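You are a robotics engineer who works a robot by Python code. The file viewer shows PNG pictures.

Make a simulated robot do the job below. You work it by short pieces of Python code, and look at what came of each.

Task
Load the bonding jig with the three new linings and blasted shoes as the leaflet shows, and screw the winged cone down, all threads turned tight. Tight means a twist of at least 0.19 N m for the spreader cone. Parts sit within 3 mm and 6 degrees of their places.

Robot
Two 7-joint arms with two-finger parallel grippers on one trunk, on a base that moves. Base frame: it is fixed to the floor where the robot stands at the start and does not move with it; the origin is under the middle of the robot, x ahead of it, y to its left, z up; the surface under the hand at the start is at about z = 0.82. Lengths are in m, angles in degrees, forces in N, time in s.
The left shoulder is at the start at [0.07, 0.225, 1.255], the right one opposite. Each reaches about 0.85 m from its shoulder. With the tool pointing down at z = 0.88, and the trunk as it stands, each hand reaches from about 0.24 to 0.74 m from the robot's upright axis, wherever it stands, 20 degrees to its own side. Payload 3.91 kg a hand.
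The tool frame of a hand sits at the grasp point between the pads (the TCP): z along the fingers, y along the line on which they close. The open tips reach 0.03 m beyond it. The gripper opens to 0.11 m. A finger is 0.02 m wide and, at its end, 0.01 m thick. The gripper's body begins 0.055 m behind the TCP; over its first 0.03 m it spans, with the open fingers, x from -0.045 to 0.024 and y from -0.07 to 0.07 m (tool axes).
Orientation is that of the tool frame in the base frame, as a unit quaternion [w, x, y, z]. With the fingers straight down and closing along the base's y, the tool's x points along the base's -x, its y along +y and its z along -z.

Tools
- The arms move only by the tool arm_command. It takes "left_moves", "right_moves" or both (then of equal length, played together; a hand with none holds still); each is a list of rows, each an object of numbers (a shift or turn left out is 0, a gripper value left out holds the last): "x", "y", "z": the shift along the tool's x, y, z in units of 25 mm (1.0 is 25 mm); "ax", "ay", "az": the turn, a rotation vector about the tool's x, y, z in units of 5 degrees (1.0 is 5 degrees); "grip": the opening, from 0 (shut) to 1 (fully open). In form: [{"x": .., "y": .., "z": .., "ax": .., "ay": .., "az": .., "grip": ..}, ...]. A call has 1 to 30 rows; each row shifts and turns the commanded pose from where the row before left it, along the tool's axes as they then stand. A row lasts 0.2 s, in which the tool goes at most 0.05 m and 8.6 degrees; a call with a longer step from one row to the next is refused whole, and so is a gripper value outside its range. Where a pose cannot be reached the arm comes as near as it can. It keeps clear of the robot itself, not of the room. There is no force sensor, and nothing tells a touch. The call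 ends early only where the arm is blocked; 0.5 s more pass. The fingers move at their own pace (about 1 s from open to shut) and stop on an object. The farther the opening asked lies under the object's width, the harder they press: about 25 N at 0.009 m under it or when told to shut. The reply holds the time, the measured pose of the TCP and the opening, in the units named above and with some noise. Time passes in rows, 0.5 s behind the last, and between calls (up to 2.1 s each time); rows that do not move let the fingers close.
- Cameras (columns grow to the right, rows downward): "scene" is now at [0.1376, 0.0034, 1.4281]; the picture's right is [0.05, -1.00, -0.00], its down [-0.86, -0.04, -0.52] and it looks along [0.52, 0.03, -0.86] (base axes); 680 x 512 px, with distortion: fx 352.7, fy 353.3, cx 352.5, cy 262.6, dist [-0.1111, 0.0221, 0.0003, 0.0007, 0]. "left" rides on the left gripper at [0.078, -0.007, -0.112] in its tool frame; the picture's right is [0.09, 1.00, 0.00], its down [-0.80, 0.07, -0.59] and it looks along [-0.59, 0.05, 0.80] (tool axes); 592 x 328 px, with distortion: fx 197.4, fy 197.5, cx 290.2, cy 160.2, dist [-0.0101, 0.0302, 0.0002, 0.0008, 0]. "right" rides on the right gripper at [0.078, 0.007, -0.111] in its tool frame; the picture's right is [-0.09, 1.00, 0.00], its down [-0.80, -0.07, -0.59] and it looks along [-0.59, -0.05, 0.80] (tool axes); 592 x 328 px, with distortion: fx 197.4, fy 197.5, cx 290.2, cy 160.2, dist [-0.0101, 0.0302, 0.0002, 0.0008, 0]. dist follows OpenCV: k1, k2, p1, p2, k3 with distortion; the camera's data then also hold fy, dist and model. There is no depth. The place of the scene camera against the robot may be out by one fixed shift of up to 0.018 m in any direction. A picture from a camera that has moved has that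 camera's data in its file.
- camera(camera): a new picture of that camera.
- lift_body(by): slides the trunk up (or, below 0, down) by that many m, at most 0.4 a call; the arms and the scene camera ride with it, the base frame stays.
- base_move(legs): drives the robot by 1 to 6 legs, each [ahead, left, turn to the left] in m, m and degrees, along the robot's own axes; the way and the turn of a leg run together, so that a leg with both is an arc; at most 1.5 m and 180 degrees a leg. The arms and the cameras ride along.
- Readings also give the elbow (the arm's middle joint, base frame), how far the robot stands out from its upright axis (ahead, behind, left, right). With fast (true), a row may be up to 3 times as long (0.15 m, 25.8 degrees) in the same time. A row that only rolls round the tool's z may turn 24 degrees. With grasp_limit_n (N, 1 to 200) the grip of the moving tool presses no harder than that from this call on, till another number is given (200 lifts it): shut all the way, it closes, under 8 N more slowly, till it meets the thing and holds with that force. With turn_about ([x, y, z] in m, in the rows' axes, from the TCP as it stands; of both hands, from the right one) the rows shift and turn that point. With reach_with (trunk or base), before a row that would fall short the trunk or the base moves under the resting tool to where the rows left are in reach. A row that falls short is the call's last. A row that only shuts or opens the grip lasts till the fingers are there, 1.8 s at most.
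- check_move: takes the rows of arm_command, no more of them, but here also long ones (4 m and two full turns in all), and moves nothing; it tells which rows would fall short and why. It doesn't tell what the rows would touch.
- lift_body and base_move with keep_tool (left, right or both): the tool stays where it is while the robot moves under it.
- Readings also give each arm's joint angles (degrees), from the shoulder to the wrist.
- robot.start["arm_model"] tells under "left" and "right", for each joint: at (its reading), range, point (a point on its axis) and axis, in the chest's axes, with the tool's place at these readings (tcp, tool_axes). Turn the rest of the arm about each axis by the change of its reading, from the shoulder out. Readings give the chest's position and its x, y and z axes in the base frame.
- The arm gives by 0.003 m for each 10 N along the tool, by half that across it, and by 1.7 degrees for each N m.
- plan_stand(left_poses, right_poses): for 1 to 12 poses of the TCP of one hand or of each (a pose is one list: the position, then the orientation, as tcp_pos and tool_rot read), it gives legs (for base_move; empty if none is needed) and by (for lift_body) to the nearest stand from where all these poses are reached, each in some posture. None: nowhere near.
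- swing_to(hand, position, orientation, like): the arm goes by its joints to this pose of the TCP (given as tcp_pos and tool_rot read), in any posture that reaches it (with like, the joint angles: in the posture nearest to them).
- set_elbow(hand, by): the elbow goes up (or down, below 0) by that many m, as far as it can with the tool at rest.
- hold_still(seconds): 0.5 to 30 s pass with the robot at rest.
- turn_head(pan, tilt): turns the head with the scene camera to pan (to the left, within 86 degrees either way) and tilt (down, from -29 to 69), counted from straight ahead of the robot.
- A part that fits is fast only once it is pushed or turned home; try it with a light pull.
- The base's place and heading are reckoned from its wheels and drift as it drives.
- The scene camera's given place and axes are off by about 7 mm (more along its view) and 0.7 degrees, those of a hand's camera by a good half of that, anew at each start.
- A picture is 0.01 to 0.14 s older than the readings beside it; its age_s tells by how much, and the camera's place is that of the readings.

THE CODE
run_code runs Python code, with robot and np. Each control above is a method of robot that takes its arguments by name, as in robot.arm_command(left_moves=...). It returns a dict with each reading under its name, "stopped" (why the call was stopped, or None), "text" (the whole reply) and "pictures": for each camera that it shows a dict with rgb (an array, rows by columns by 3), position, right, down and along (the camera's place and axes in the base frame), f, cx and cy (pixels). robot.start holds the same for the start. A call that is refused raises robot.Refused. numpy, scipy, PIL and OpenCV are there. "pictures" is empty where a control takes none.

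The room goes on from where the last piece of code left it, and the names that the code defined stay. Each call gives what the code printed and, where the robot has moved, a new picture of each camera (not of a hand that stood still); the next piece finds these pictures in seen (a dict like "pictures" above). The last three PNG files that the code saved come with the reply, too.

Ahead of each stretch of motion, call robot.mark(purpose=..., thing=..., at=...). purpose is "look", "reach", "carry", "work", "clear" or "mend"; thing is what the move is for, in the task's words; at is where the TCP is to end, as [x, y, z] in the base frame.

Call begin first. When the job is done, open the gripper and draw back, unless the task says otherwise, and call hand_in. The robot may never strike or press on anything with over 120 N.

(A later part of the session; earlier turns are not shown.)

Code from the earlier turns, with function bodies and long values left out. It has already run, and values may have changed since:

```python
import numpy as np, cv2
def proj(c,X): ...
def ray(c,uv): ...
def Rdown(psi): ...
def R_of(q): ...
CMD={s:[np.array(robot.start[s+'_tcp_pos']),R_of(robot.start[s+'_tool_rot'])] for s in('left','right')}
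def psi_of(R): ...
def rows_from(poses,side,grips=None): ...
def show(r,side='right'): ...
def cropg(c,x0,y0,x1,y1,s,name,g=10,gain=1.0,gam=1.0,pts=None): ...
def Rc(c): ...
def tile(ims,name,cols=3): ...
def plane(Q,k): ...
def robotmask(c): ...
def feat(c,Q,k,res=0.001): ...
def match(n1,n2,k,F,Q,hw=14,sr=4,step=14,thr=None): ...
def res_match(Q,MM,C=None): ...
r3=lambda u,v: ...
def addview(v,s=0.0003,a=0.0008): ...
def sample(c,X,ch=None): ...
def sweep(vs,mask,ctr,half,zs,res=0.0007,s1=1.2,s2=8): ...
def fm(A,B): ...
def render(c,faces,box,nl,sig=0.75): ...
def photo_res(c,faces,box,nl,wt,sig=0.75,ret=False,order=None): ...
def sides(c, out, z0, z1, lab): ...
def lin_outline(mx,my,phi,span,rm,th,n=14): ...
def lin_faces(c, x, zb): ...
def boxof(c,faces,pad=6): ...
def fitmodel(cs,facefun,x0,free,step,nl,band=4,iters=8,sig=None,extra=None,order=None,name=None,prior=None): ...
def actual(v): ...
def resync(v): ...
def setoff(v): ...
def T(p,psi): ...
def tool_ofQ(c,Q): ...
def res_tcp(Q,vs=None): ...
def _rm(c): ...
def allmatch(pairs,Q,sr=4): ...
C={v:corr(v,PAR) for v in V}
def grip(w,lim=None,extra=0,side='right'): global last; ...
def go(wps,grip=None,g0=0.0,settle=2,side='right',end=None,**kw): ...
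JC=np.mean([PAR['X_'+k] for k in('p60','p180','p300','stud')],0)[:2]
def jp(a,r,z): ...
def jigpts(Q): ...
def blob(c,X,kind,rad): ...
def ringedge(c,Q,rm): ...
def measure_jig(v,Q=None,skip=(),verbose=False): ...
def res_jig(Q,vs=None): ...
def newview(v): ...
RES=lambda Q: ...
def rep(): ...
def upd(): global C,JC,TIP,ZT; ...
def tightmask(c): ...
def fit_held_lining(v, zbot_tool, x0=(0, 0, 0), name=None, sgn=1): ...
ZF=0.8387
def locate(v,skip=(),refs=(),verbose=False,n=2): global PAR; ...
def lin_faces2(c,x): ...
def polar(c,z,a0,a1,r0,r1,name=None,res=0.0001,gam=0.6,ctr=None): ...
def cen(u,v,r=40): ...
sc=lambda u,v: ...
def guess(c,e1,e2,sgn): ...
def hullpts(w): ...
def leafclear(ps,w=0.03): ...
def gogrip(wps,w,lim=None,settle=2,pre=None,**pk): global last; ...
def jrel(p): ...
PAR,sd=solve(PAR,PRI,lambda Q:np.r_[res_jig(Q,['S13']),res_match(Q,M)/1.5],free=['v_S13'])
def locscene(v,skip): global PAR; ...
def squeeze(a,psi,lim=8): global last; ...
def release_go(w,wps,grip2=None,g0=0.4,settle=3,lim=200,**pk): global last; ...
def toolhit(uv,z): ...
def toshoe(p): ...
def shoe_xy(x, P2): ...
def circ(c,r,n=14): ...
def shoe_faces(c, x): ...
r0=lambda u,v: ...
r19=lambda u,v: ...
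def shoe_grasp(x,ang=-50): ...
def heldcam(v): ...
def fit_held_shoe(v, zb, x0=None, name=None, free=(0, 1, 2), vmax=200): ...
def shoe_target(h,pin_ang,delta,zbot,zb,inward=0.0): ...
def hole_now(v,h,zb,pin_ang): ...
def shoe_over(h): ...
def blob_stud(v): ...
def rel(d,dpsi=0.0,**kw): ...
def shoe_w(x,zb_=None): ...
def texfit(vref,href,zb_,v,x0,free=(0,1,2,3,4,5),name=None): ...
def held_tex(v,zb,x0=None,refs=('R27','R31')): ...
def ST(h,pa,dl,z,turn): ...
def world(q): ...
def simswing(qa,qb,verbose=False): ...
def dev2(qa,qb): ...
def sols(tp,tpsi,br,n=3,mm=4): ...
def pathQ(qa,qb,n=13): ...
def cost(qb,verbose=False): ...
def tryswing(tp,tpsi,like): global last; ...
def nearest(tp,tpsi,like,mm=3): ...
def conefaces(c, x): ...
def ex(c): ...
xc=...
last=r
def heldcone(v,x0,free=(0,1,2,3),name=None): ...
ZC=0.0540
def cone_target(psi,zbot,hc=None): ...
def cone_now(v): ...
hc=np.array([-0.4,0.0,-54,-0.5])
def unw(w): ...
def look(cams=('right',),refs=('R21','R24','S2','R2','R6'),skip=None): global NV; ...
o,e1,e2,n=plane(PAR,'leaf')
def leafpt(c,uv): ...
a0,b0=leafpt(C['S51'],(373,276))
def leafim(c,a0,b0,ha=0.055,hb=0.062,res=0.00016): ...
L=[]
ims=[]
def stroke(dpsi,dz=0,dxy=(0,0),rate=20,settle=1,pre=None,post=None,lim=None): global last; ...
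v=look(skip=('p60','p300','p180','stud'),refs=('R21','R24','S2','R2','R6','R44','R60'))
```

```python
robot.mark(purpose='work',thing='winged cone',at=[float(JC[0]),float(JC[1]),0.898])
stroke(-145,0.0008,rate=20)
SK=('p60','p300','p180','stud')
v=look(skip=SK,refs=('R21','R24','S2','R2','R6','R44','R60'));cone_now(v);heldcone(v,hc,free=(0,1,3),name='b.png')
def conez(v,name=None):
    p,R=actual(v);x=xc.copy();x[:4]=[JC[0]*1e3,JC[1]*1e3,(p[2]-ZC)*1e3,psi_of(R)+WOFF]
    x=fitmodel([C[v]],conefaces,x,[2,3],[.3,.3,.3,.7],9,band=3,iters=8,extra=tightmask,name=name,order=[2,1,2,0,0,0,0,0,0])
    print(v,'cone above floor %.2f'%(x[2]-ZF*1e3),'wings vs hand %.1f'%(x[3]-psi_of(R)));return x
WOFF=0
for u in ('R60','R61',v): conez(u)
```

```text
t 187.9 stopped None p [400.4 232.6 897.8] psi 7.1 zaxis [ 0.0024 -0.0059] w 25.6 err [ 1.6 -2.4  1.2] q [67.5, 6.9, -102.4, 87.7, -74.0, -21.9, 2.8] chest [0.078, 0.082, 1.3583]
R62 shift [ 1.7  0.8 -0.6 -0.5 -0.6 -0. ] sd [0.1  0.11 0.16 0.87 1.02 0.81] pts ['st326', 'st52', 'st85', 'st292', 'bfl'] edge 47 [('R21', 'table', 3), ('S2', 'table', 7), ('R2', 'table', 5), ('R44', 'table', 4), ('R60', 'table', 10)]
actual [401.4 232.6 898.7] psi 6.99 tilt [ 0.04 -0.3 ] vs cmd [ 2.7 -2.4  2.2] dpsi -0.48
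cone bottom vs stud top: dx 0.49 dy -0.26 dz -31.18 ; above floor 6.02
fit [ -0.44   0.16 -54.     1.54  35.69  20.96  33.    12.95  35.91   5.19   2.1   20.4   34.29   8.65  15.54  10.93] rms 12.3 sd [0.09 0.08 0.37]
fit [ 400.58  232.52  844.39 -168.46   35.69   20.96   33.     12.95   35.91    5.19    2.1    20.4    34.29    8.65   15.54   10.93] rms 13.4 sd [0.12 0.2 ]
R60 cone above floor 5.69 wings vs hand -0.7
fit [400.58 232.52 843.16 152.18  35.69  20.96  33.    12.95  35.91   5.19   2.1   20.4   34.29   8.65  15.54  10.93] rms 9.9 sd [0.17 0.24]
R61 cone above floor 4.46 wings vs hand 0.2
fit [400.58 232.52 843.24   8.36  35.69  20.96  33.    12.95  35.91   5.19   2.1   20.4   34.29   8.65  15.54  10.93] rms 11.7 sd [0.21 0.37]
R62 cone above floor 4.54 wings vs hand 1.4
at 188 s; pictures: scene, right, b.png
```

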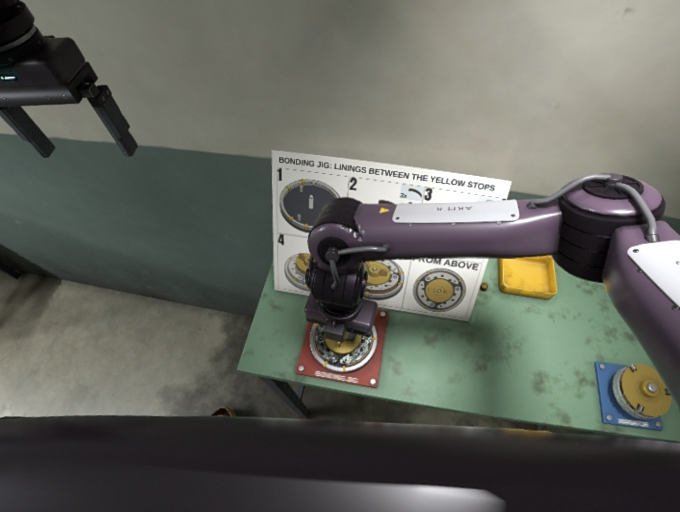

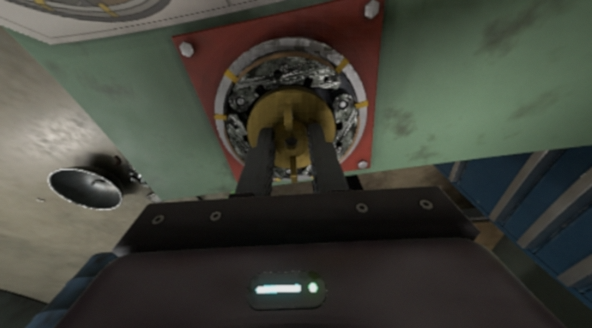

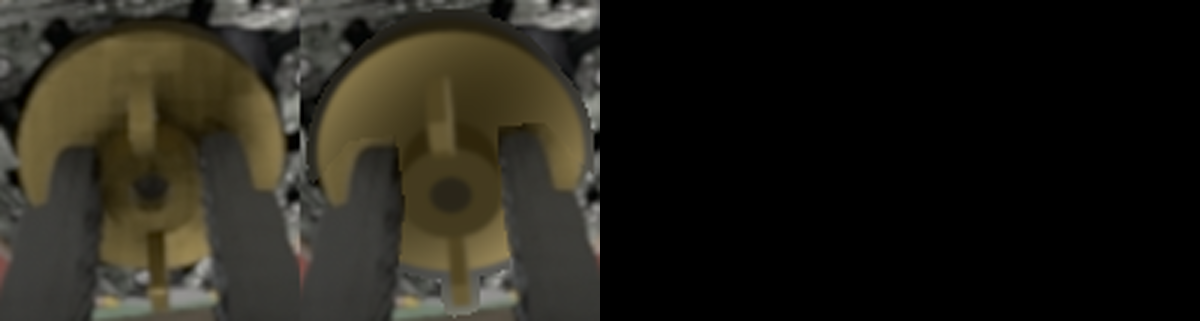

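```python
print(last['text'])
robot.mark(purpose='work',thing='winged cone',at=[float(JC[0]),float(JC[1]),0.897])
stroke(-158,0.0006,rate=20)
v=look(skip=SK,refs=('R21','R24','S2','R2','R6','R44','R60'));cone_now(v);heldcone(v,hc,free=(0,1,3),name='b.png');conez(v);print(last['text'])
```

```text
t: 187.9
left_tcp_pos: [0.3782, 0.5646, 1.2591]
left_tool_rot: [0.002, -0.17, 0.985, 0.001]
left_width: 0.1101
left_joint angles: [154.9, 51.8, -146.2, 103.5, -83.6, 33.4, 124.9]
left_elbow: [0.0811, 0.5639, 1.53]
right_tcp_pos: [0.4004, 0.2326, 0.8978]
right_tool_rot: [0.003, 0.998, 0.062, 0.001]
right_width: 0.0256
right_joint angles: [67.5, 6.9, -102.4, 87.7, -74.0, -21.9, 2.8]
right_elbow: [0.4803, -0.032, 1.2395]
right joints allow a turn about the tool's z of: [170.0, -200.0]
trunk travel left (down, up): [-0.854, 0.086]
robot x, y, heading: [0.0772, 0.0792, 19.7]
stands out: [0.5, 0.265, 0.537, 0.303]
chest position: [0.078, 0.082, 1.3583]
chest axes: [[0.9422, 0.335, -0.0037], [-0.335, 0.9422, -0.0013], [0.003, 0.0025, 1.0]]
head pan, tilt: [2.8, 58.7]
t 190.0 stopped None p [399.4 232.9 897.3] psi -150.6 zaxis [-0.0009 -0.0044] w 25.6 err [ 0.6 -2.1  1.3] q [65.4, 7.5, -99.8, 87.4, -75.7, -23.9, 159.2] chest [0.0774, 0.0838, 1.3594]
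R63 shift [ 0.4  0.7  0.1 -1.1 -0.1  0.5] sd [0.11 0.1  0.15 0.83 0.91 0.47] pts ['st168', 'st203', 'st292', 'bnl', 'bfr'] edge 43 [('R21', 'table', 4), ('S2', 'table', 5), ('R2', 'table', 8), ('R44', 'table', 5), ('R60', 'table', 9), ('S2', 'leaf', 13), ('R2', 'leaf', 29), ('R44', 'leaf', 11)]
actual [399.7 232.1 897.9] psi -150.58 tilt [ 0.14 -0.25] vs cmd [ 0.9 -2.9  2. ] dpsi -0.06
cone bottom vs stud top: dx -0.39 dy -0.46 dz -31.97 ; above floor 5.23
fit [ -0.43  -0.17 -54.     0.21  35.69  20.96  33.    12.95  35.91   5.19   2.1   20.4   34.29   8.65  15.54  10.93] rms 14.3 sd [0.04 0.05 0.16]
fit [ 400.58  232.52  842.25 -150.35   35.69   20.96   33.     12.95   35.91    5.19    2.1    20.4    34.29    8.65   15.54   10.93] rms 14.0 sd [0.1  0.14]
R63 cone above floor 3.55 wings vs hand 0.2
t: 190.0
left_tcp_pos: [0.3777, 0.5649, 1.2591]
left_tool_rot: [0.002, -0.17, 0.985, 0.001]
left_width: 0.1101
left_joint angles: [155.0, 51.7, -146.2, 103.4, -83.7, 33.5, 124.8]
left_elbow: [0.0806, 0.5645, 1.5275]
right_tcp_pos: [0.3994, 0.2329, 0.8973]
right_tool_rot: [-0.001, -0.254, 0.967, -0.002]
right_width: 0.0256
right_joint angles: [65.4, 7.5, -99.8, 87.4, -75.7, -23.9, 159.2]
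right_elbow: [0.4761, -0.0357, 1.2308]
right joints allow a turn about the tool's z of: [20.0, -360.0]
trunk travel left (down, up): [-0.854, 0.086]
robot x, y, heading: [0.0772, 0.0793, 19.7]
stands out: [0.5, 0.265, 0.537, 0.305]
chest position: [0.0774, 0.0838, 1.3594]
chest axes: [[0.9422, 0.3352, -0.0033], [-0.3352, 0.9422, -0.0016], [0.0026, 0.0026, 1.0]]
head pan, tilt: [2.8, 58.7]
at 190 s; pictures: scene, right, b.png
```

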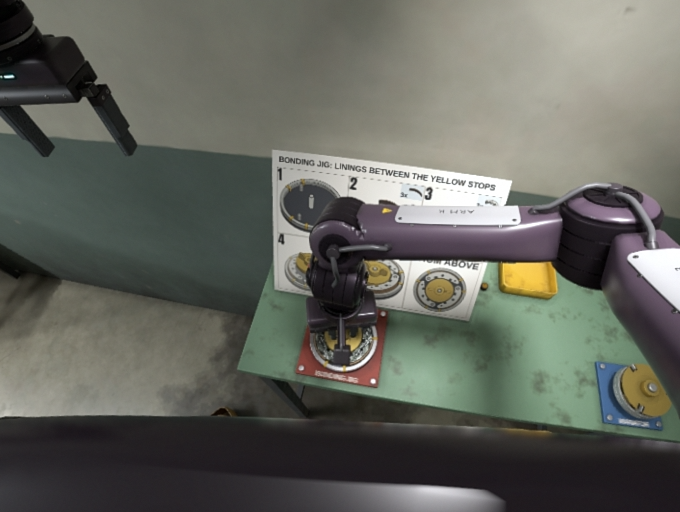

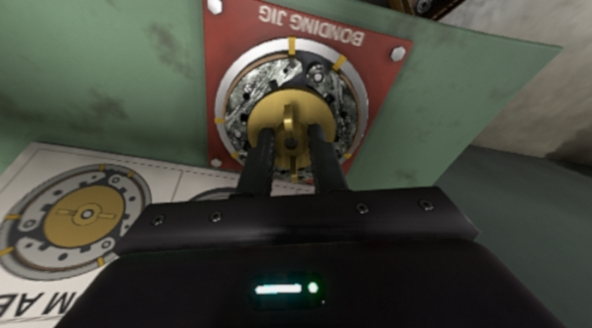

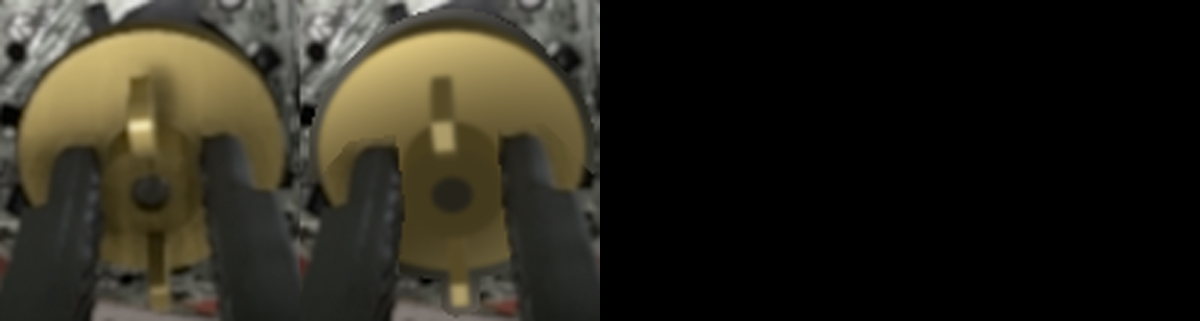

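```python
TURNED=343
robot.mark(purpose='work',thing='winged cone',at=[float(JC[0]),float(JC[1]),0.898])
print(robot.check_move(right_moves=[{'az':-4.0}]*17)['text'])
stroke(340,-0.0020,dxy=(0.0006,0),rate=23,settle=2,pre=0.068,post=0.0)
WOFF=20
v=look(skip=SK,refs=('R21','R24','S2','R2','R6','R44','R60'));cone_now(v);hh=heldcone(v,[0,0,-54,20],free=(0,1,3),name='b.png');conez(v)
```

```text
every row is in reach
t 195.3 stopped None p [400.5 231.5 896.5] psi -170.7 zaxis [0.002  0.0002] w 23.7 err [ 1.1 -3.5 -1.5] q [94.4, -8.2, -134.7, 94.1, -44.5, 1.1, -158.7] chest [0.0783, 0.0837, 1.3572]
R64 shift [ 0.   0.6 -0.3  0.6  0.1 -1.3] sd [0.1  0.1  0.15 0.7  0.97 0.64] pts ['st85', 'st168', 'st203', 'st292', 'bnr'] edge 45 [('S2', 'table', 14), ('R2', 'table', 14), ('R44', 'table', 5), ('R60', 'table', 22)]
actual [399.8 232.3 897.1] psi -170.70 tilt [ 0.24 -0.04] vs cmd [ 0.4 -2.7 -0.9] dpsi -0.17
cone bottom vs stud top: dx -0.16 dy -0.18 dz -32.83 ; above floor 4.37
fit [ -0.55  -0.09 -54.    20.53  35.69  20.96  33.    12.95  35.91   5.19   2.1   20.4   34.29   8.65  15.54  10.93] rms 12.5 sd [0.05 0.07 0.33]
fit [ 400.58  232.52  842.71 -149.77   35.69   20.96   33.     12.95   35.91    5.19    2.1    20.4    34.29    8.65   15.54   10.93] rms 12.6 sd [0.16 0.32]
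R64 cone above floor 4.01 wings vs hand 20.9
at 195 s; pictures: scene, right, b.png
```

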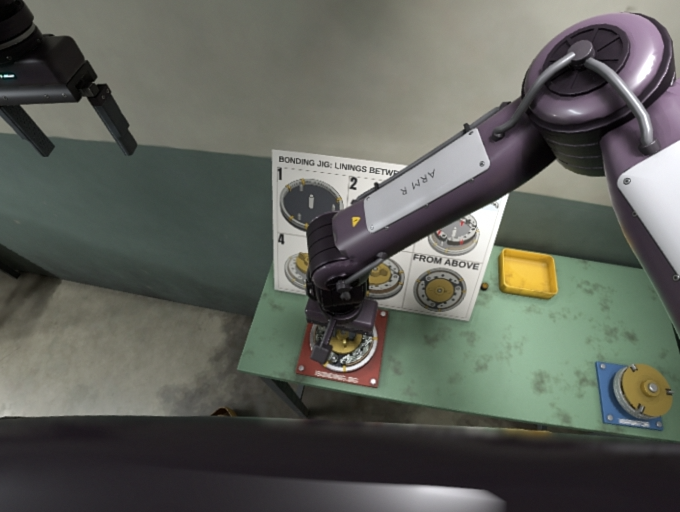

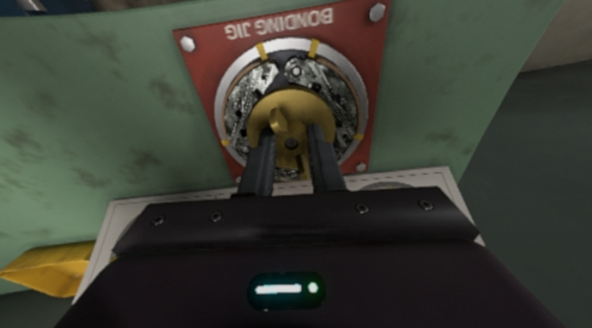

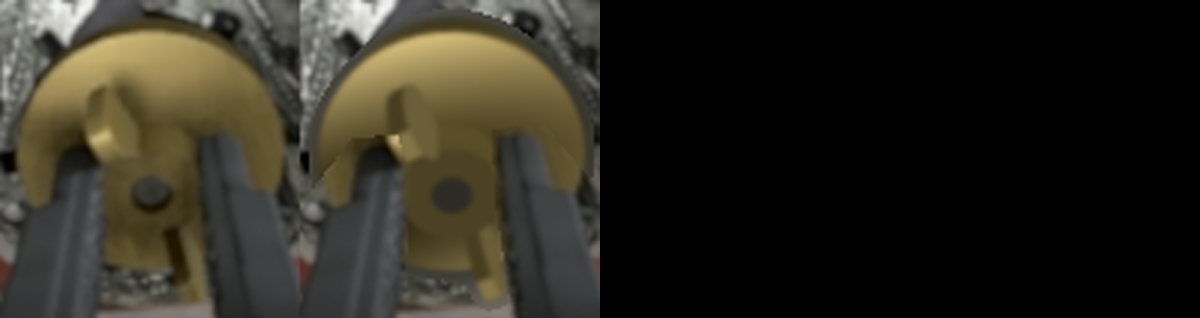

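```python
robot.mark(purpose='work',thing='winged cone',at=[float(JC[0]),float(JC[1]),0.895])
stroke(-175,0.0018,rate=20);TURNED+=175
v=look(skip=SK,refs=('R21','R24','S2','R2','R6','R62','R60'));cone_now(v);x=conez(v,name='b.png')
rel_=x[3]-psi_of(actual(v)[1])
if abs(rel_-20.5)<4:
    stroke(-172,0.0009,rate=20);TURNED+=172
    v=look(skip=SK,refs=('R21','R24','S2','R2','R6','R63','R60'));cone_now(v);x=conez(v,name='c.png')
print(TURNED)
```

```text
t 197.7 stopped None p [399.9 232.7 895.5] psi 13.9 zaxis [ 0.0005 -0.004 ] w 23.6 err [ 0.5 -2.3 -0.7] q [68.4, 6.6, -103.6, 87.9, -73.1, -21.0, -3.6] chest [0.0798, 0.0814, 1.357]
R65 shift [ 1.3  0.9 -0.3 -0.4 -0.5 -0.2] sd [0.1  0.11 0.12 0.74 0.95 0.63] pts ['st326', 'st52', 'st85', 'st292', 'bfl', 'bfr'] edge 46 [('R21', 'table', 4), ('S2', 'table', 8), ('R2', 'table', 9), ('R62', 'table', 21), ('R60', 'table', 12)]
actual [401.1 232.6 896.6] psi 13.95 tilt [-0.03 -0.26] vs cmd [ 1.7 -2.4  0.5] dpsi -0.52
cone bottom vs stud top: dx 0.08 dy -0.26 dz -33.26 ; above floor 3.94
fit [400.58 232.52 841.92  35.35  35.69  20.96  33.    12.95  35.91   5.19   2.1   20.4   34.29   8.65  15.54  10.93] rms 9.6 sd [0.14 0.26]
R65 cone above floor 3.22 wings vs hand 21.4
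t 200.0 stopped None p [400.2 232.3 894.7] psi -157.6 zaxis [ 0.0008 -0.0039] w 23.6 err [ 0.8 -2.7 -0.6] q [64.6, 7.5, -99.4, 86.7, -75.7, -24.5, 165.6] chest [0.0788, 0.0826, 1.3595]
R66 shift [-0.4 -1.2 -0.5 -2.  -0.8  1.9] sd [0.1  0.09 0.13 0.76 0.83 0.44] pts ['st168', 'st203', 'st292', 'bnl'] edge 43 [('R21', 'table', 4), ('S2', 'table', 6), ('R2', 'table', 12), ('R63', 'table', 15), ('R60', 'table', 12), ('S2', 'leaf', 6), ('R2', 'leaf', 16), ('R63', 'leaf', 18)]
actual [399.9 232.3 896. ] psi -157.58 tilt [ 0.06 -0.25] vs cmd [ 0.5 -2.7  0.7] dpsi -0.05
cone bottom vs stud top: dx -0.30 dy -0.30 dz -33.95 ; above floor 3.25
fit [ 400.58  232.52  840.82 -136.89   35.69   20.96   33.     12.95   35.91    5.19    2.1    20.4    34.29    8.65   15.54   10.93] rms 13.9 sd [0.11 0.25]
R66 cone above floor 2.12 wings vs hand 20.7
690
at 200 s; pictures: scene, right, b.png, c.png
```

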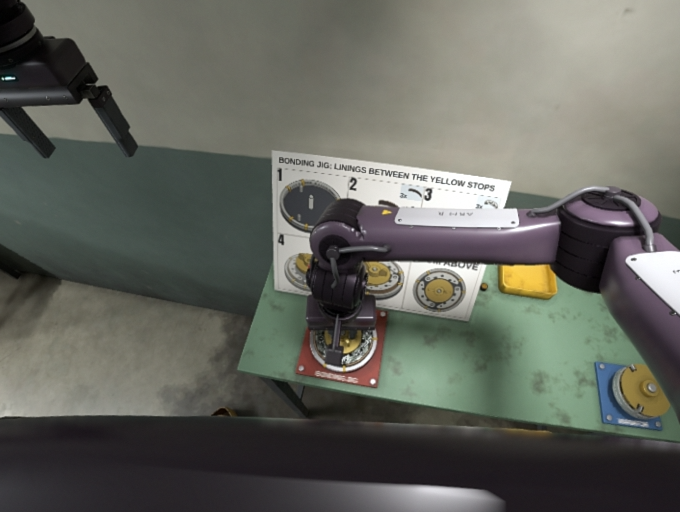

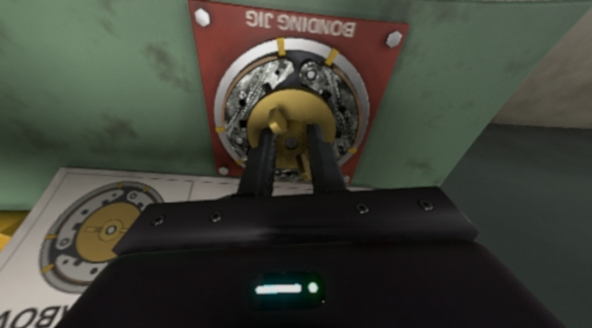

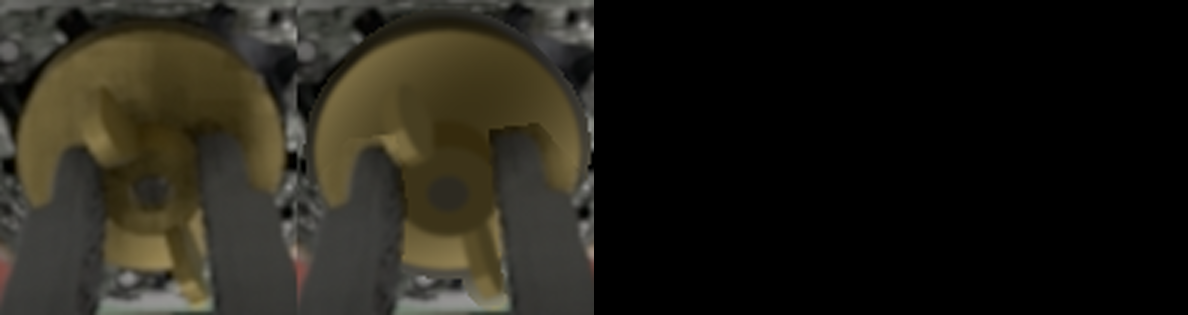

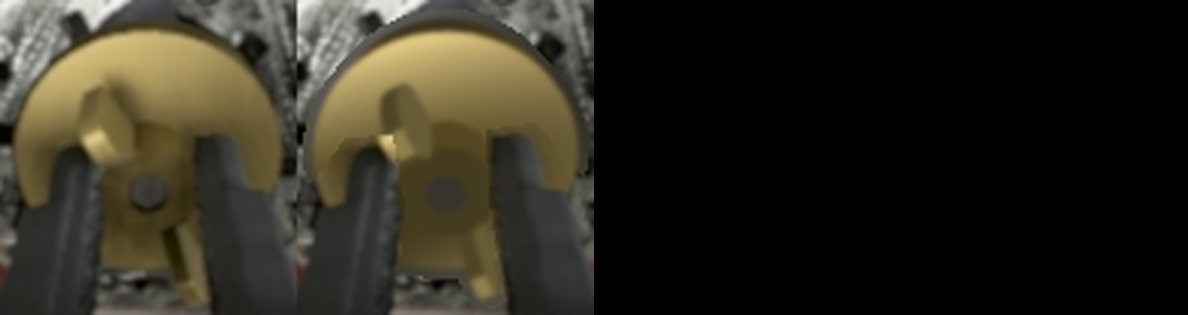

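```python
ims=[]
for u in ('R60','R63','R64','R66'):
    c=C[u];im=cropg(c,275,127,308,160,14,None,5,gain=2.2,gam=0.9,pts=[proj(c,np.array([[JC[0]+0.004*np.cos(t),JC[1]+0.004*np.sin(t),0.8759] for t in np.linspace(0,6.28,16)]))]);ims.append(im)
im=leafim(C['R6'],a0+0.016,b0,0.016,0.016,0.00007)[0];ims.append((255*(im/np.percentile(im,99.5)).clip(0,1)).astype(np.uint8))
tile(ims,'a.png',3)
```

```text
at 200 s; pictures: a.png
```

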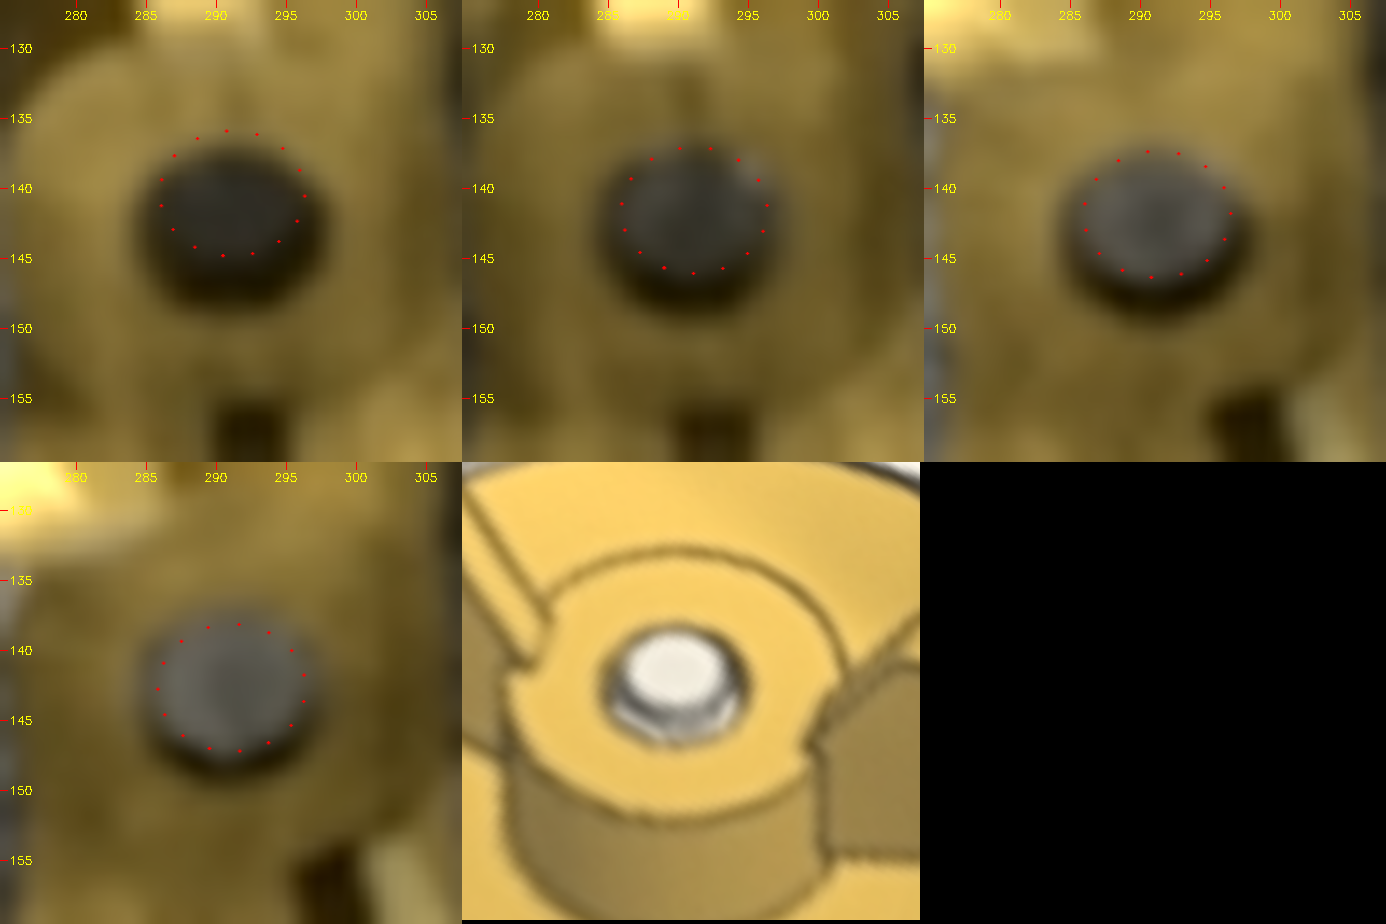

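```python
robot.mark(purpose='work',thing='winged cone',at=[float(JC[0]),float(JC[1]),0.895])
stroke(230,-0.0008,rate=23,settle=2,pre=0.068,post=0.0)
WOFF=-29
v=look(skip=SK,refs=('R21','R24','S2','R2','R6','R62','R61'));cone_now(v);x=conez(v,name='b.png')
rel_=x[3]-psi_of(actual(v)[1])
if abs(rel_+29)<5 and last['right_width']<0.028:
    stroke(-230,0.0016,rate=20);TURNED+=230
    v=look(skip=SK,refs=('R21','R24','S2','R2','R6','R63','R66'));cone_now(v);x=conez(v,name='c.png')
print(TURNED)
def studim(u): 
    c=C[u];return cropg(c,275,127,308,160,14,None,5,gain=2.2,gam=0.9,pts=[proj(c,np.array([[JC[0]+0.004*np.cos(t),JC[1]+0.004*np.sin(t),0.8759] for t in np.linspace(0,6.28,16)]))])
tile([studim('R66'),studim(v)],'a.png',2)
```

```text
t 204.7 stopped None p [400.2 232.6 894.4] psi 72.4 zaxis [ 0.0031 -0.0076] w 24.5 err [ 0.8 -2.4 -1.7] q [89.1, -3.8, -128.1, 92.7, -52.4, -2.8, -46.9] chest [0.0797, 0.0825, 1.3547]
R67 shift [ 1.1  1.4 -0.1  0.1 -0.8 -2.3] sd [0.08 0.08 0.14 0.78 0.88 0.52] pts ['st326', 'st52', 'st85', 'st168', 'bnl', 'bfr'] edge 36 [('S2', 'leaf', 53), ('R2', 'leaf', 32), ('R6', 'leaf', 34)]
actual [400.9 233.4 895.5] psi 72.33 tilt [ 0.16 -0.41] vs cmd [ 1.5 -1.7 -0.6] dpsi -0.14
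cone bottom vs stud top: dx 0.36 dy 0.08 dz -34.42 ; above floor 2.78
fit [400.58 232.52 842.39  39.28  35.69  20.96  33.    12.95  35.91   5.19   2.1   20.4   34.29   8.65  15.54  10.93] rms 10.1 sd [0.13 0.25]
R67 cone above floor 3.69 wings vs hand -33.1
t 207.7 stopped None p [399.  230.8 894.7] psi -157.7 zaxis [-0.0032 -0.0047] w 23.9 err [-0.4 -4.2  0.2] q [64.8, 7.5, -99.1, 87.3, -76.4, -24.4, 166.3] chest [0.0775, 0.0827, 1.3546]
R68 shift [-0.3 -0.2  0.5 -1.1 -0.9  0.6] sd [0.1  0.1  0.12 0.75 0.85 0.41] pts ['st168', 'st203', 'st292', 'bnl'] edge 45 [('R21', 'table', 3), ('S2', 'table', 7), ('R2', 'table', 11), ('R63', 'table', 14), ('R66', 'table', 19), ('S2', 'leaf', 6), ('R2', 'leaf', 15), ('R63', 'leaf', 17), ('R66', 'leaf', 17)]
actual [399.  231.9 894.8] psi -157.71 tilt [ 0.08 -0.31] vs cmd [-0.4 -3.1  0.4] dpsi -0.18
cone bottom vs stud top: dx -1.16 dy -0.74 dz -35.08 ; above floor 2.12
fit [ 400.58  232.52  839.63 -191.39   35.69   20.96   33.     12.95   35.91    5.19    2.1    20.4    34.29    8.65   15.54   10.93] rms 13.1 sd [0.1 0.3]
R68 cone above floor 0.93 wings vs hand -33.7
920
at 208 s; pictures: scene, b.png, c.png, a.png
```

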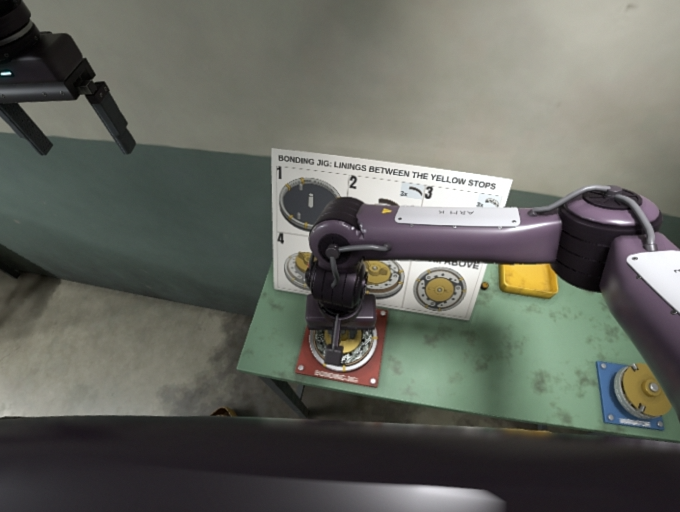

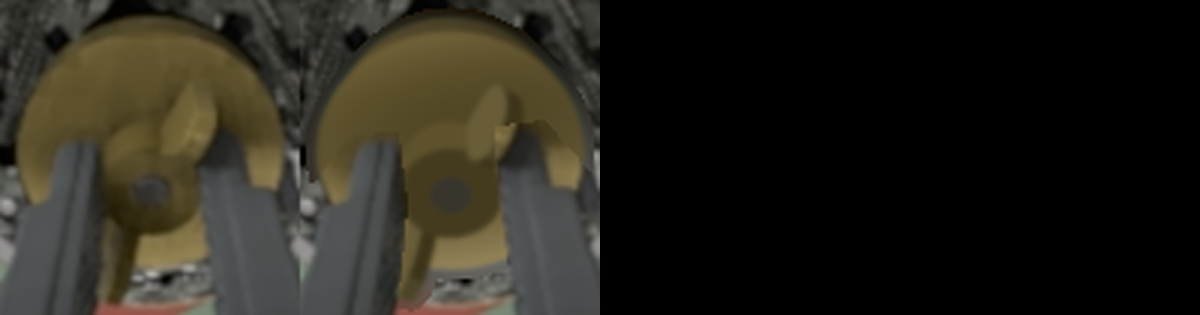

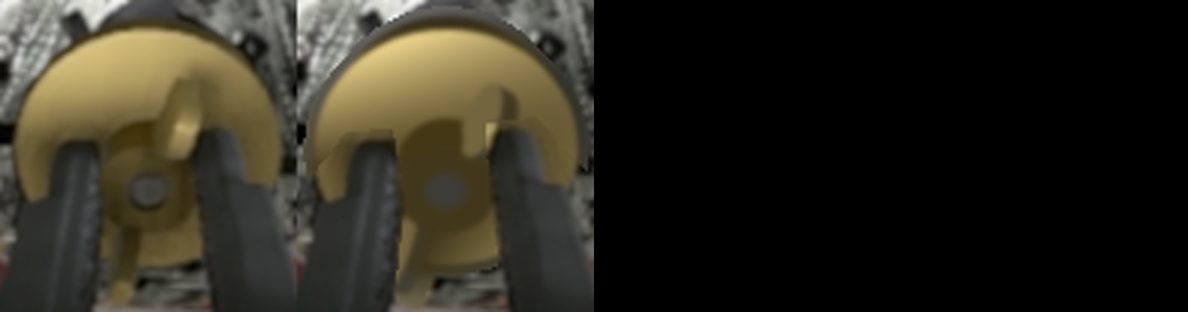

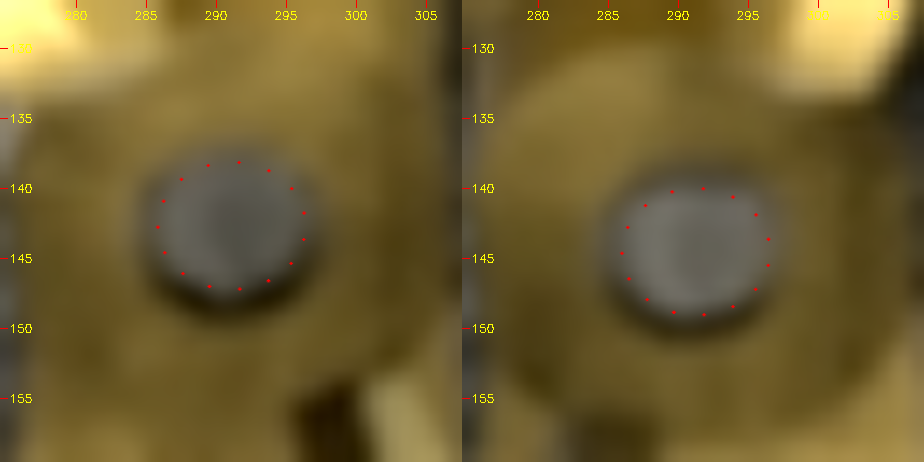

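```python
robot.mark(purpose='work',thing='winged cone',at=[float(JC[0]),float(JC[1]),0.894])
stroke(350,-0.0006,dxy=(0.0003,0.0004),rate=23,settle=2,pre=0.068,post=0.0)
WOFF=-23
REF=('R21','R24','S2','R2','R6','R60','R61','R62','R63','R67')
def state(name='b.png'):
    global WOFF
    v=look(skip=SK,refs=REF);x=conez(v,name=name);d=x[3]-psi_of(actual(v)[1])
    lag=(psi_of(R_of(last['right_tool_rot']))-psi_of(CMD['right'][1])+180)%360-180
    print('   turned',TURNED,'wings %.1f'%d,'lag %.2f'%lag,'w %.1f'%(last['right_width']*1e3));return v,d,lag
v,d0,lag=state()
for dp in (150,66,66,66):
    stroke(-dp,0.0015*dp/360+(0.0004 if dp==150 else 0),rate=18);TURNED+=dp
    v,d,lag=state('c.png')
    if abs(d-d0)>3 or lag>0.25: print('stop');break
tile([studim('R68'),studim(v)],'a.png',2)
```

```text
t 213.5 stopped None p [400.3 232.5 892. ] psi -167.5 zaxis [ 0.0007 -0.006 ] w 24.9 err [ 0.6 -2.9 -3.1] q [95.6, -8.9, -135.1, 94.3, -44.2, 2.4, -161.0] chest [0.0775, 0.0834, 1.3494]
R69 shift [ 0.1  0.9  0.2 -1.5 -0.4  0.2] sd [0.09 0.1  0.13 0.66 0.93 0.58] pts ['st85', 'st168', 'st203', 'st292', 'bnr'] edge 44 [('S2', 'table', 16), ('R2', 'table', 16), ('R60', 'table', 23), ('R61', 'table', 4), ('R62', 'table', 11), ('R63', 'table', 12)]
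actual [400.1 232.5 894.2] psi -167.50 tilt [ 0.12 -0.44] vs cmd [ 0.4 -2.9 -0.9] dpsi 0.03
fit [ 400.58  232.52  839.7  -188.95   35.69   20.96   33.     12.95   35.91    5.19    2.1    20.4    34.29    8.65   15.54   10.93] rms 13.9 sd [0.13 0.23]
R69 cone above floor 1.00 wings vs hand -21.4
   turned 920 wings -21.4 lag 0.04 w 24.9
t 215.9 stopped None p [399.9 232.2 891.5] psi 42.1 zaxis [ 0.0022 -0.0056] w 24.7 err [ 0.2 -3.2 -2.5] q [73.2, 5.3, -108.7, 89.4, -69.8, -16.8, -28.7] chest [0.0785, 0.0823, 1.3489]
R70 shift [ 0.8  1.4  0.4 -1.2 -0.5 -0. ] sd [0.1  0.11 0.15 0.79 0.91 0.5 ] pts ['st326', 'st52', 'st85', 'st292', 'bnl', 'bfr'] edge 42 [('S2', 'table', 3), ('R2', 'table', 5), ('R60', 'table', 6), ('R62', 'table', 9), ('R63', 'table', 8), ('S2', 'leaf', 4), ('R2', 'leaf', 5), ('R63', 'leaf', 4)]
actual [400.8 232.8 893.5] psi 42.19 tilt [ 0.1  -0.29] vs cmd [ 1.2 -2.7 -0.6] dpsi -0.28
fit [400.58 232.52 839.69  26.2   35.69  20.96  33.    12.95  35.91   5.19   2.1   20.4   34.29   8.65  15.54  10.93] rms 10.1 sd [0.15 0.27]
R70 cone above floor 0.99 wings vs hand -16.0
   turned 1070 wings -16.0 lag -0.38 w 24.7
stop
at 216 s; pictures: scene, right, b.png, c.png, a.png
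```

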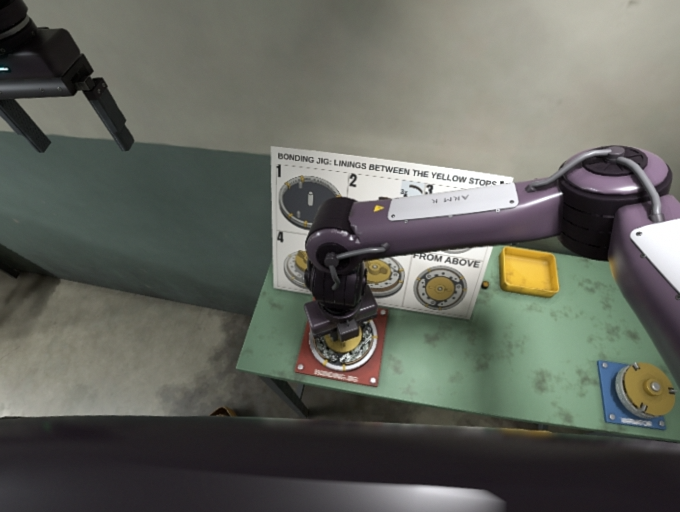

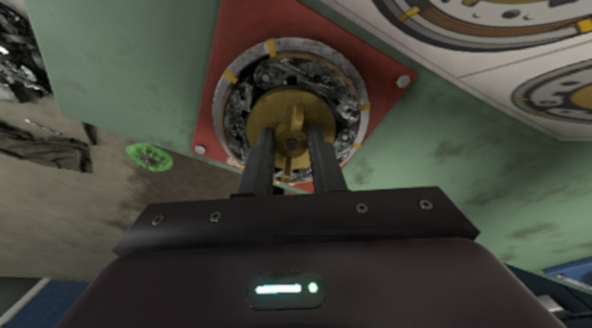

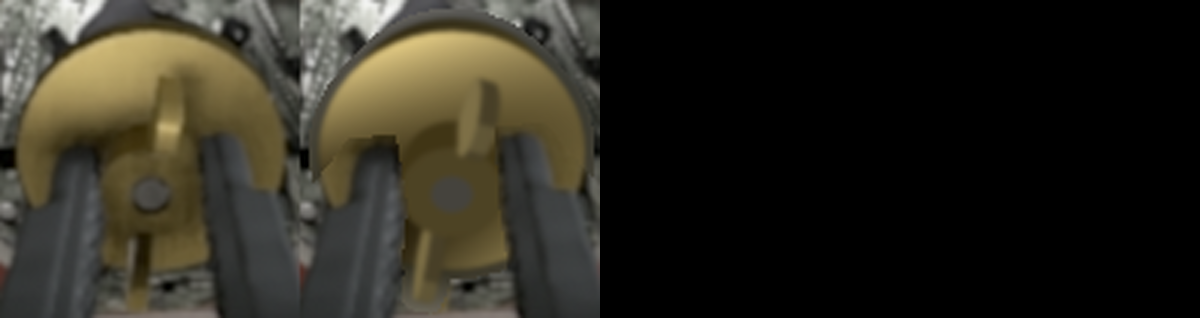

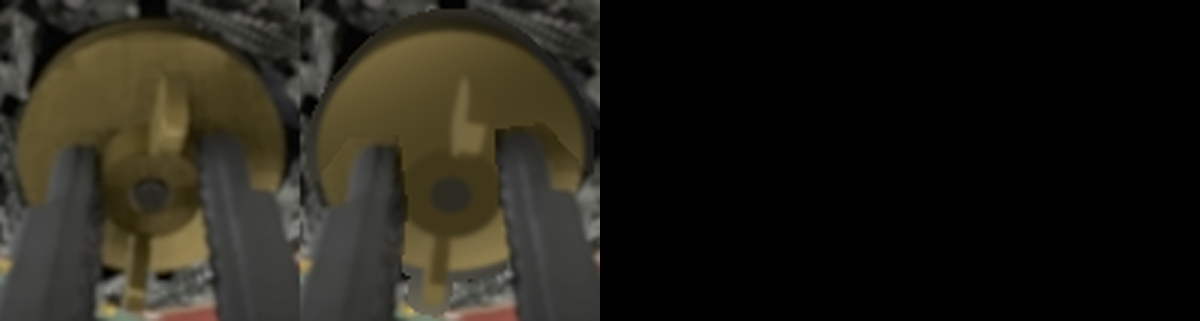

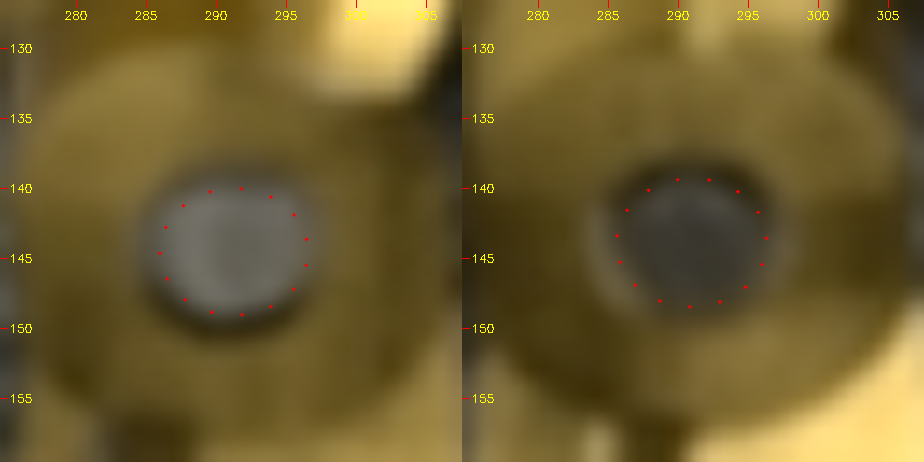

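```python
def wingang(v,lo=-45,hi=45,name=None):
    c=C[v];p,R=actual(v);ps=psi_of(R);x=xc.copy();x[:3]=[JC[0]*1e3,JC[1]*1e3,ZF*1e3+max(0.5,6.4-TN.get(v,TURNED)/360*1.5)];x[10]=2.3
    x[3]=ps;b=boxof(c,conefaces(c,x),3);m=np.zeros(c['rgb'].shape[:2],np.uint8)
    t=np.linspace(0,6.28,40)
    for r_,h_ in((0.033,0.021),(0.027,0.05)): cv2.fillConvexPoly(m,proj(c,np.c_[JC[0]+r_*np.cos(t),JC[1]+r_*np.sin(t),np.full(40,x[2]/1e3+h_)]).astype(np.int32),1)
    w=(m*tightmask(c))[b[1]:b[3],b[0]:b[2]]>0;A=np.arange(lo,hi+.1,1.5);E=[]
    for a in A:
        x[3]=ps+a;E.append(np.abs(photo_res(c,conefaces(c,x),b,9,w,0.9,order=[1,0,2,0,1,0,0,1,0])).mean())
    E=np.array(E);i=int(np.clip(np.argmin(E),1,len(A)-2));k=np.polyfit(A[i-1:i+2],E[i-1:i+2],2)
    return -k[1]/2/k[0],E.min()/np.median(E)
TN={'R60':0,'R63':343,'R64':343,'R65':518,'R66':690,'R67':690,'R68':920,'R69':920,'R70':1070}
for u in TN: print(u,np.round(wingang(u),2))
tile([cropg(C[u],245,85,340,190,5,None,20,gain=1.6) for u in ('R67','R68','R69','R70')],'a.png',4)
```

```text
R60 [-1.36  0.87]
R63 [-0.24  0.78]
R64 [19.92  0.8 ]
R65 [22.37  0.8 ]
R66 [21.24  0.77]
R67 [-30.51   0.66]
R68 [-23.08   0.82]
R69 [-15.13   0.85]
R70 [-15.39   0.83]
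at 216 s; pictures: a.png
```

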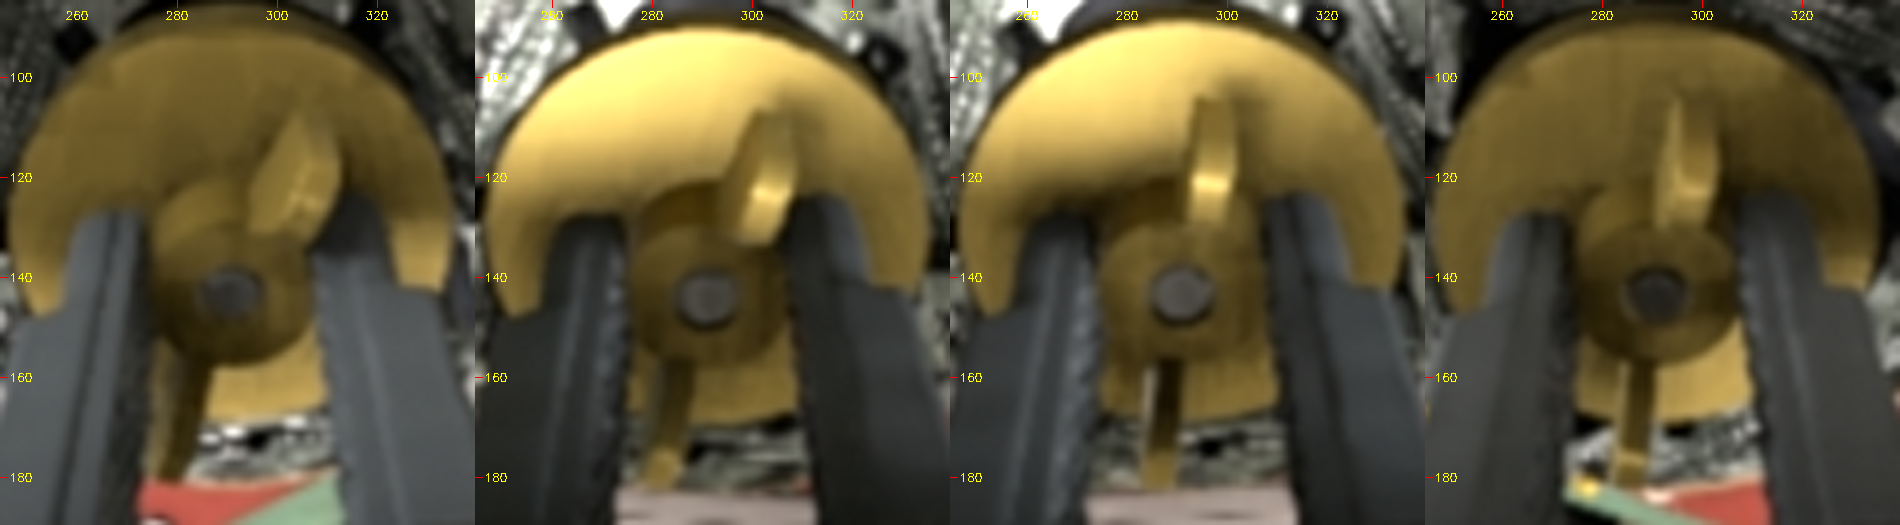

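```python
def state():
    v=look(skip=SK,refs=REF);TN[v]=TURNED;d,q_=wingang(v)
    lag=(psi_of(R_of(last['right_tool_rot']))-psi_of(CMD['right'][1])+180)%360-180
    print('   turned',TURNED,'wings %.1f (%.2f)'%(d,q_),'lag %.2f'%lag,'w %.1f'%(last['right_width']*1e3));return v,d,lag
d0=-15.3;vs=[]
robot.mark(purpose='work',thing='winged cone',at=[float(JC[0]),float(JC[1]),0.893])
for dp in (50,50,50,50):
    stroke(-dp,0.0015*dp/360,rate=17);TURNED+=dp
    v,d,lag=state();vs.append(v)
    if abs(d-d0)>4 or lag>0.3: print('stop');break
tile([cropg(C[u],245,85,340,190,5,None,20,gain=1.6) for u in vs],'a.png',4)
```

```text
t 217.0 stopped None p [399.3 232.5 894. ] psi -7.9 zaxis [ 0.0016 -0.0061] w 24.7 err [-0.4 -2.9  0.2] q [69.5, 6.4, -104.3, 88.3, -73.0, -20.1, 19.1] chest [0.079, 0.0809, 1.3515]
R71 shift [ 0.8  0.6  0.5 -0.1 -0.2 -0.7] sd [0.08 0.11 0.11 0.81 1.   0.52] pts ['st326', 'st52', 'st85', 'st292', 'bfl', 'bnr'] edge 43 [('S2', 'table', 7), ('R2', 'table', 5), ('R60', 'table', 8), ('R61', 'table', 3), ('R62', 'table', 12), ('R63', 'table', 4), ('S2', 'leaf', 11), ('R61', 'leaf', 10)]
actual [401.2 232.4 893.7] psi -8.06 tilt [-0.06 -0.35] vs cmd [ 1.5 -3.  -0.1] dpsi -0.53
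   turned 1120 wings -16.4 (0.82) lag -0.38 w 24.7
t 218.1 stopped None p [399.3 232.6 893.8] psi -58.0 zaxis [-0.0002 -0.0045] w 24.6 err [-0.4 -2.8  0.2] q [69.8, 6.5, -104.4, 88.7, -72.8, -19.8, 69.2] chest [0.078, 0.082, 1.3485]
R72 shift [ 0.4 -0.8  0.4 -0.3  0.2 -1.8] sd [0.08 0.09 0.12 0.88 0.9  0.65] pts ['st326', 'st203', 'st292', 'bfl', 'bnr'] edge 49 [('S2', 'leaf', 40), ('R2', 'leaf', 4), ('R6', 'leaf', 15), ('R61', 'leaf', 9), ('R67', 'leaf', 13)]
actual [400.7 232.  893.6] psi -57.95 tilt [-0.02 -0.15] vs cmd [ 1.1 -3.5 -0. ] dpsi -0.42
   turned 1170 wings -16.4 (0.62) lag -0.47 w 24.6
t 219.2 stopped None p [399.5 232.8 893.7] psi -107.8 zaxis [ 0.0035 -0.0048] w 24.4 err [-0.2 -2.6  0.3] q [68.6, 6.8, -103.2, 88.5, -73.7, -21.1, 118.5] chest [0.0797, 0.0822, 1.3506]
R73 shift [-0.3  0.2  0.1 -0.7 -0.5 -0.4] sd [0.11 0.08 0.11 0.93 0.91 0.65] pts ['st326', 'st168', 'st203', 'st292', 'bnl', 'bfr'] edge 42 [('S2', 'leaf', 31), ('R2', 'leaf', 17), ('R6', 'leaf', 30), ('R67', 'leaf', 22)]
actual [400.2 232.1 893.3] psi -107.74 tilt [ 0.19 -0.17] vs cmd [ 0.6 -3.3 -0.1] dpsi -0.21
   turned 1220 wings -18.4 (0.74) lag -0.29 w 24.4
t 220.4 stopped None p [399.3 232.4 893.5] psi -157.9 zaxis [ 0.0031 -0.0055] w 24.2 err [-0.4 -3.   0.3] q [65.2, 7.5, -99.0, 87.7, -76.7, -24.5, 166.9] chest [0.0787, 0.0817, 1.3498]
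R74 shift [ 0.5  0.4 -0.  -2.6 -0.1  2.5] sd [0.09 0.09 0.13 0.74 0.86 0.43] pts ['st168', 'st203', 'st292', 'bnl'] edge 45 [('S2', 'table', 7), ('R2', 'table', 11), ('R60', 'table', 13), ('R62', 'table', 12), ('R63', 'table', 15), ('S2', 'leaf', 6), ('R2', 'leaf', 15), ('R63', 'leaf', 17)]
actual [399.5 232.3 892.9] psi -157.82 tilt [ 0.32 -0.33] vs cmd [-0.1 -3.2 -0.3] dpsi -0.29
   turned 1270 wings -21.5 (0.81) lag -0.32 w 24.2
stop
at 220 s; pictures: scene, right, a.png
```

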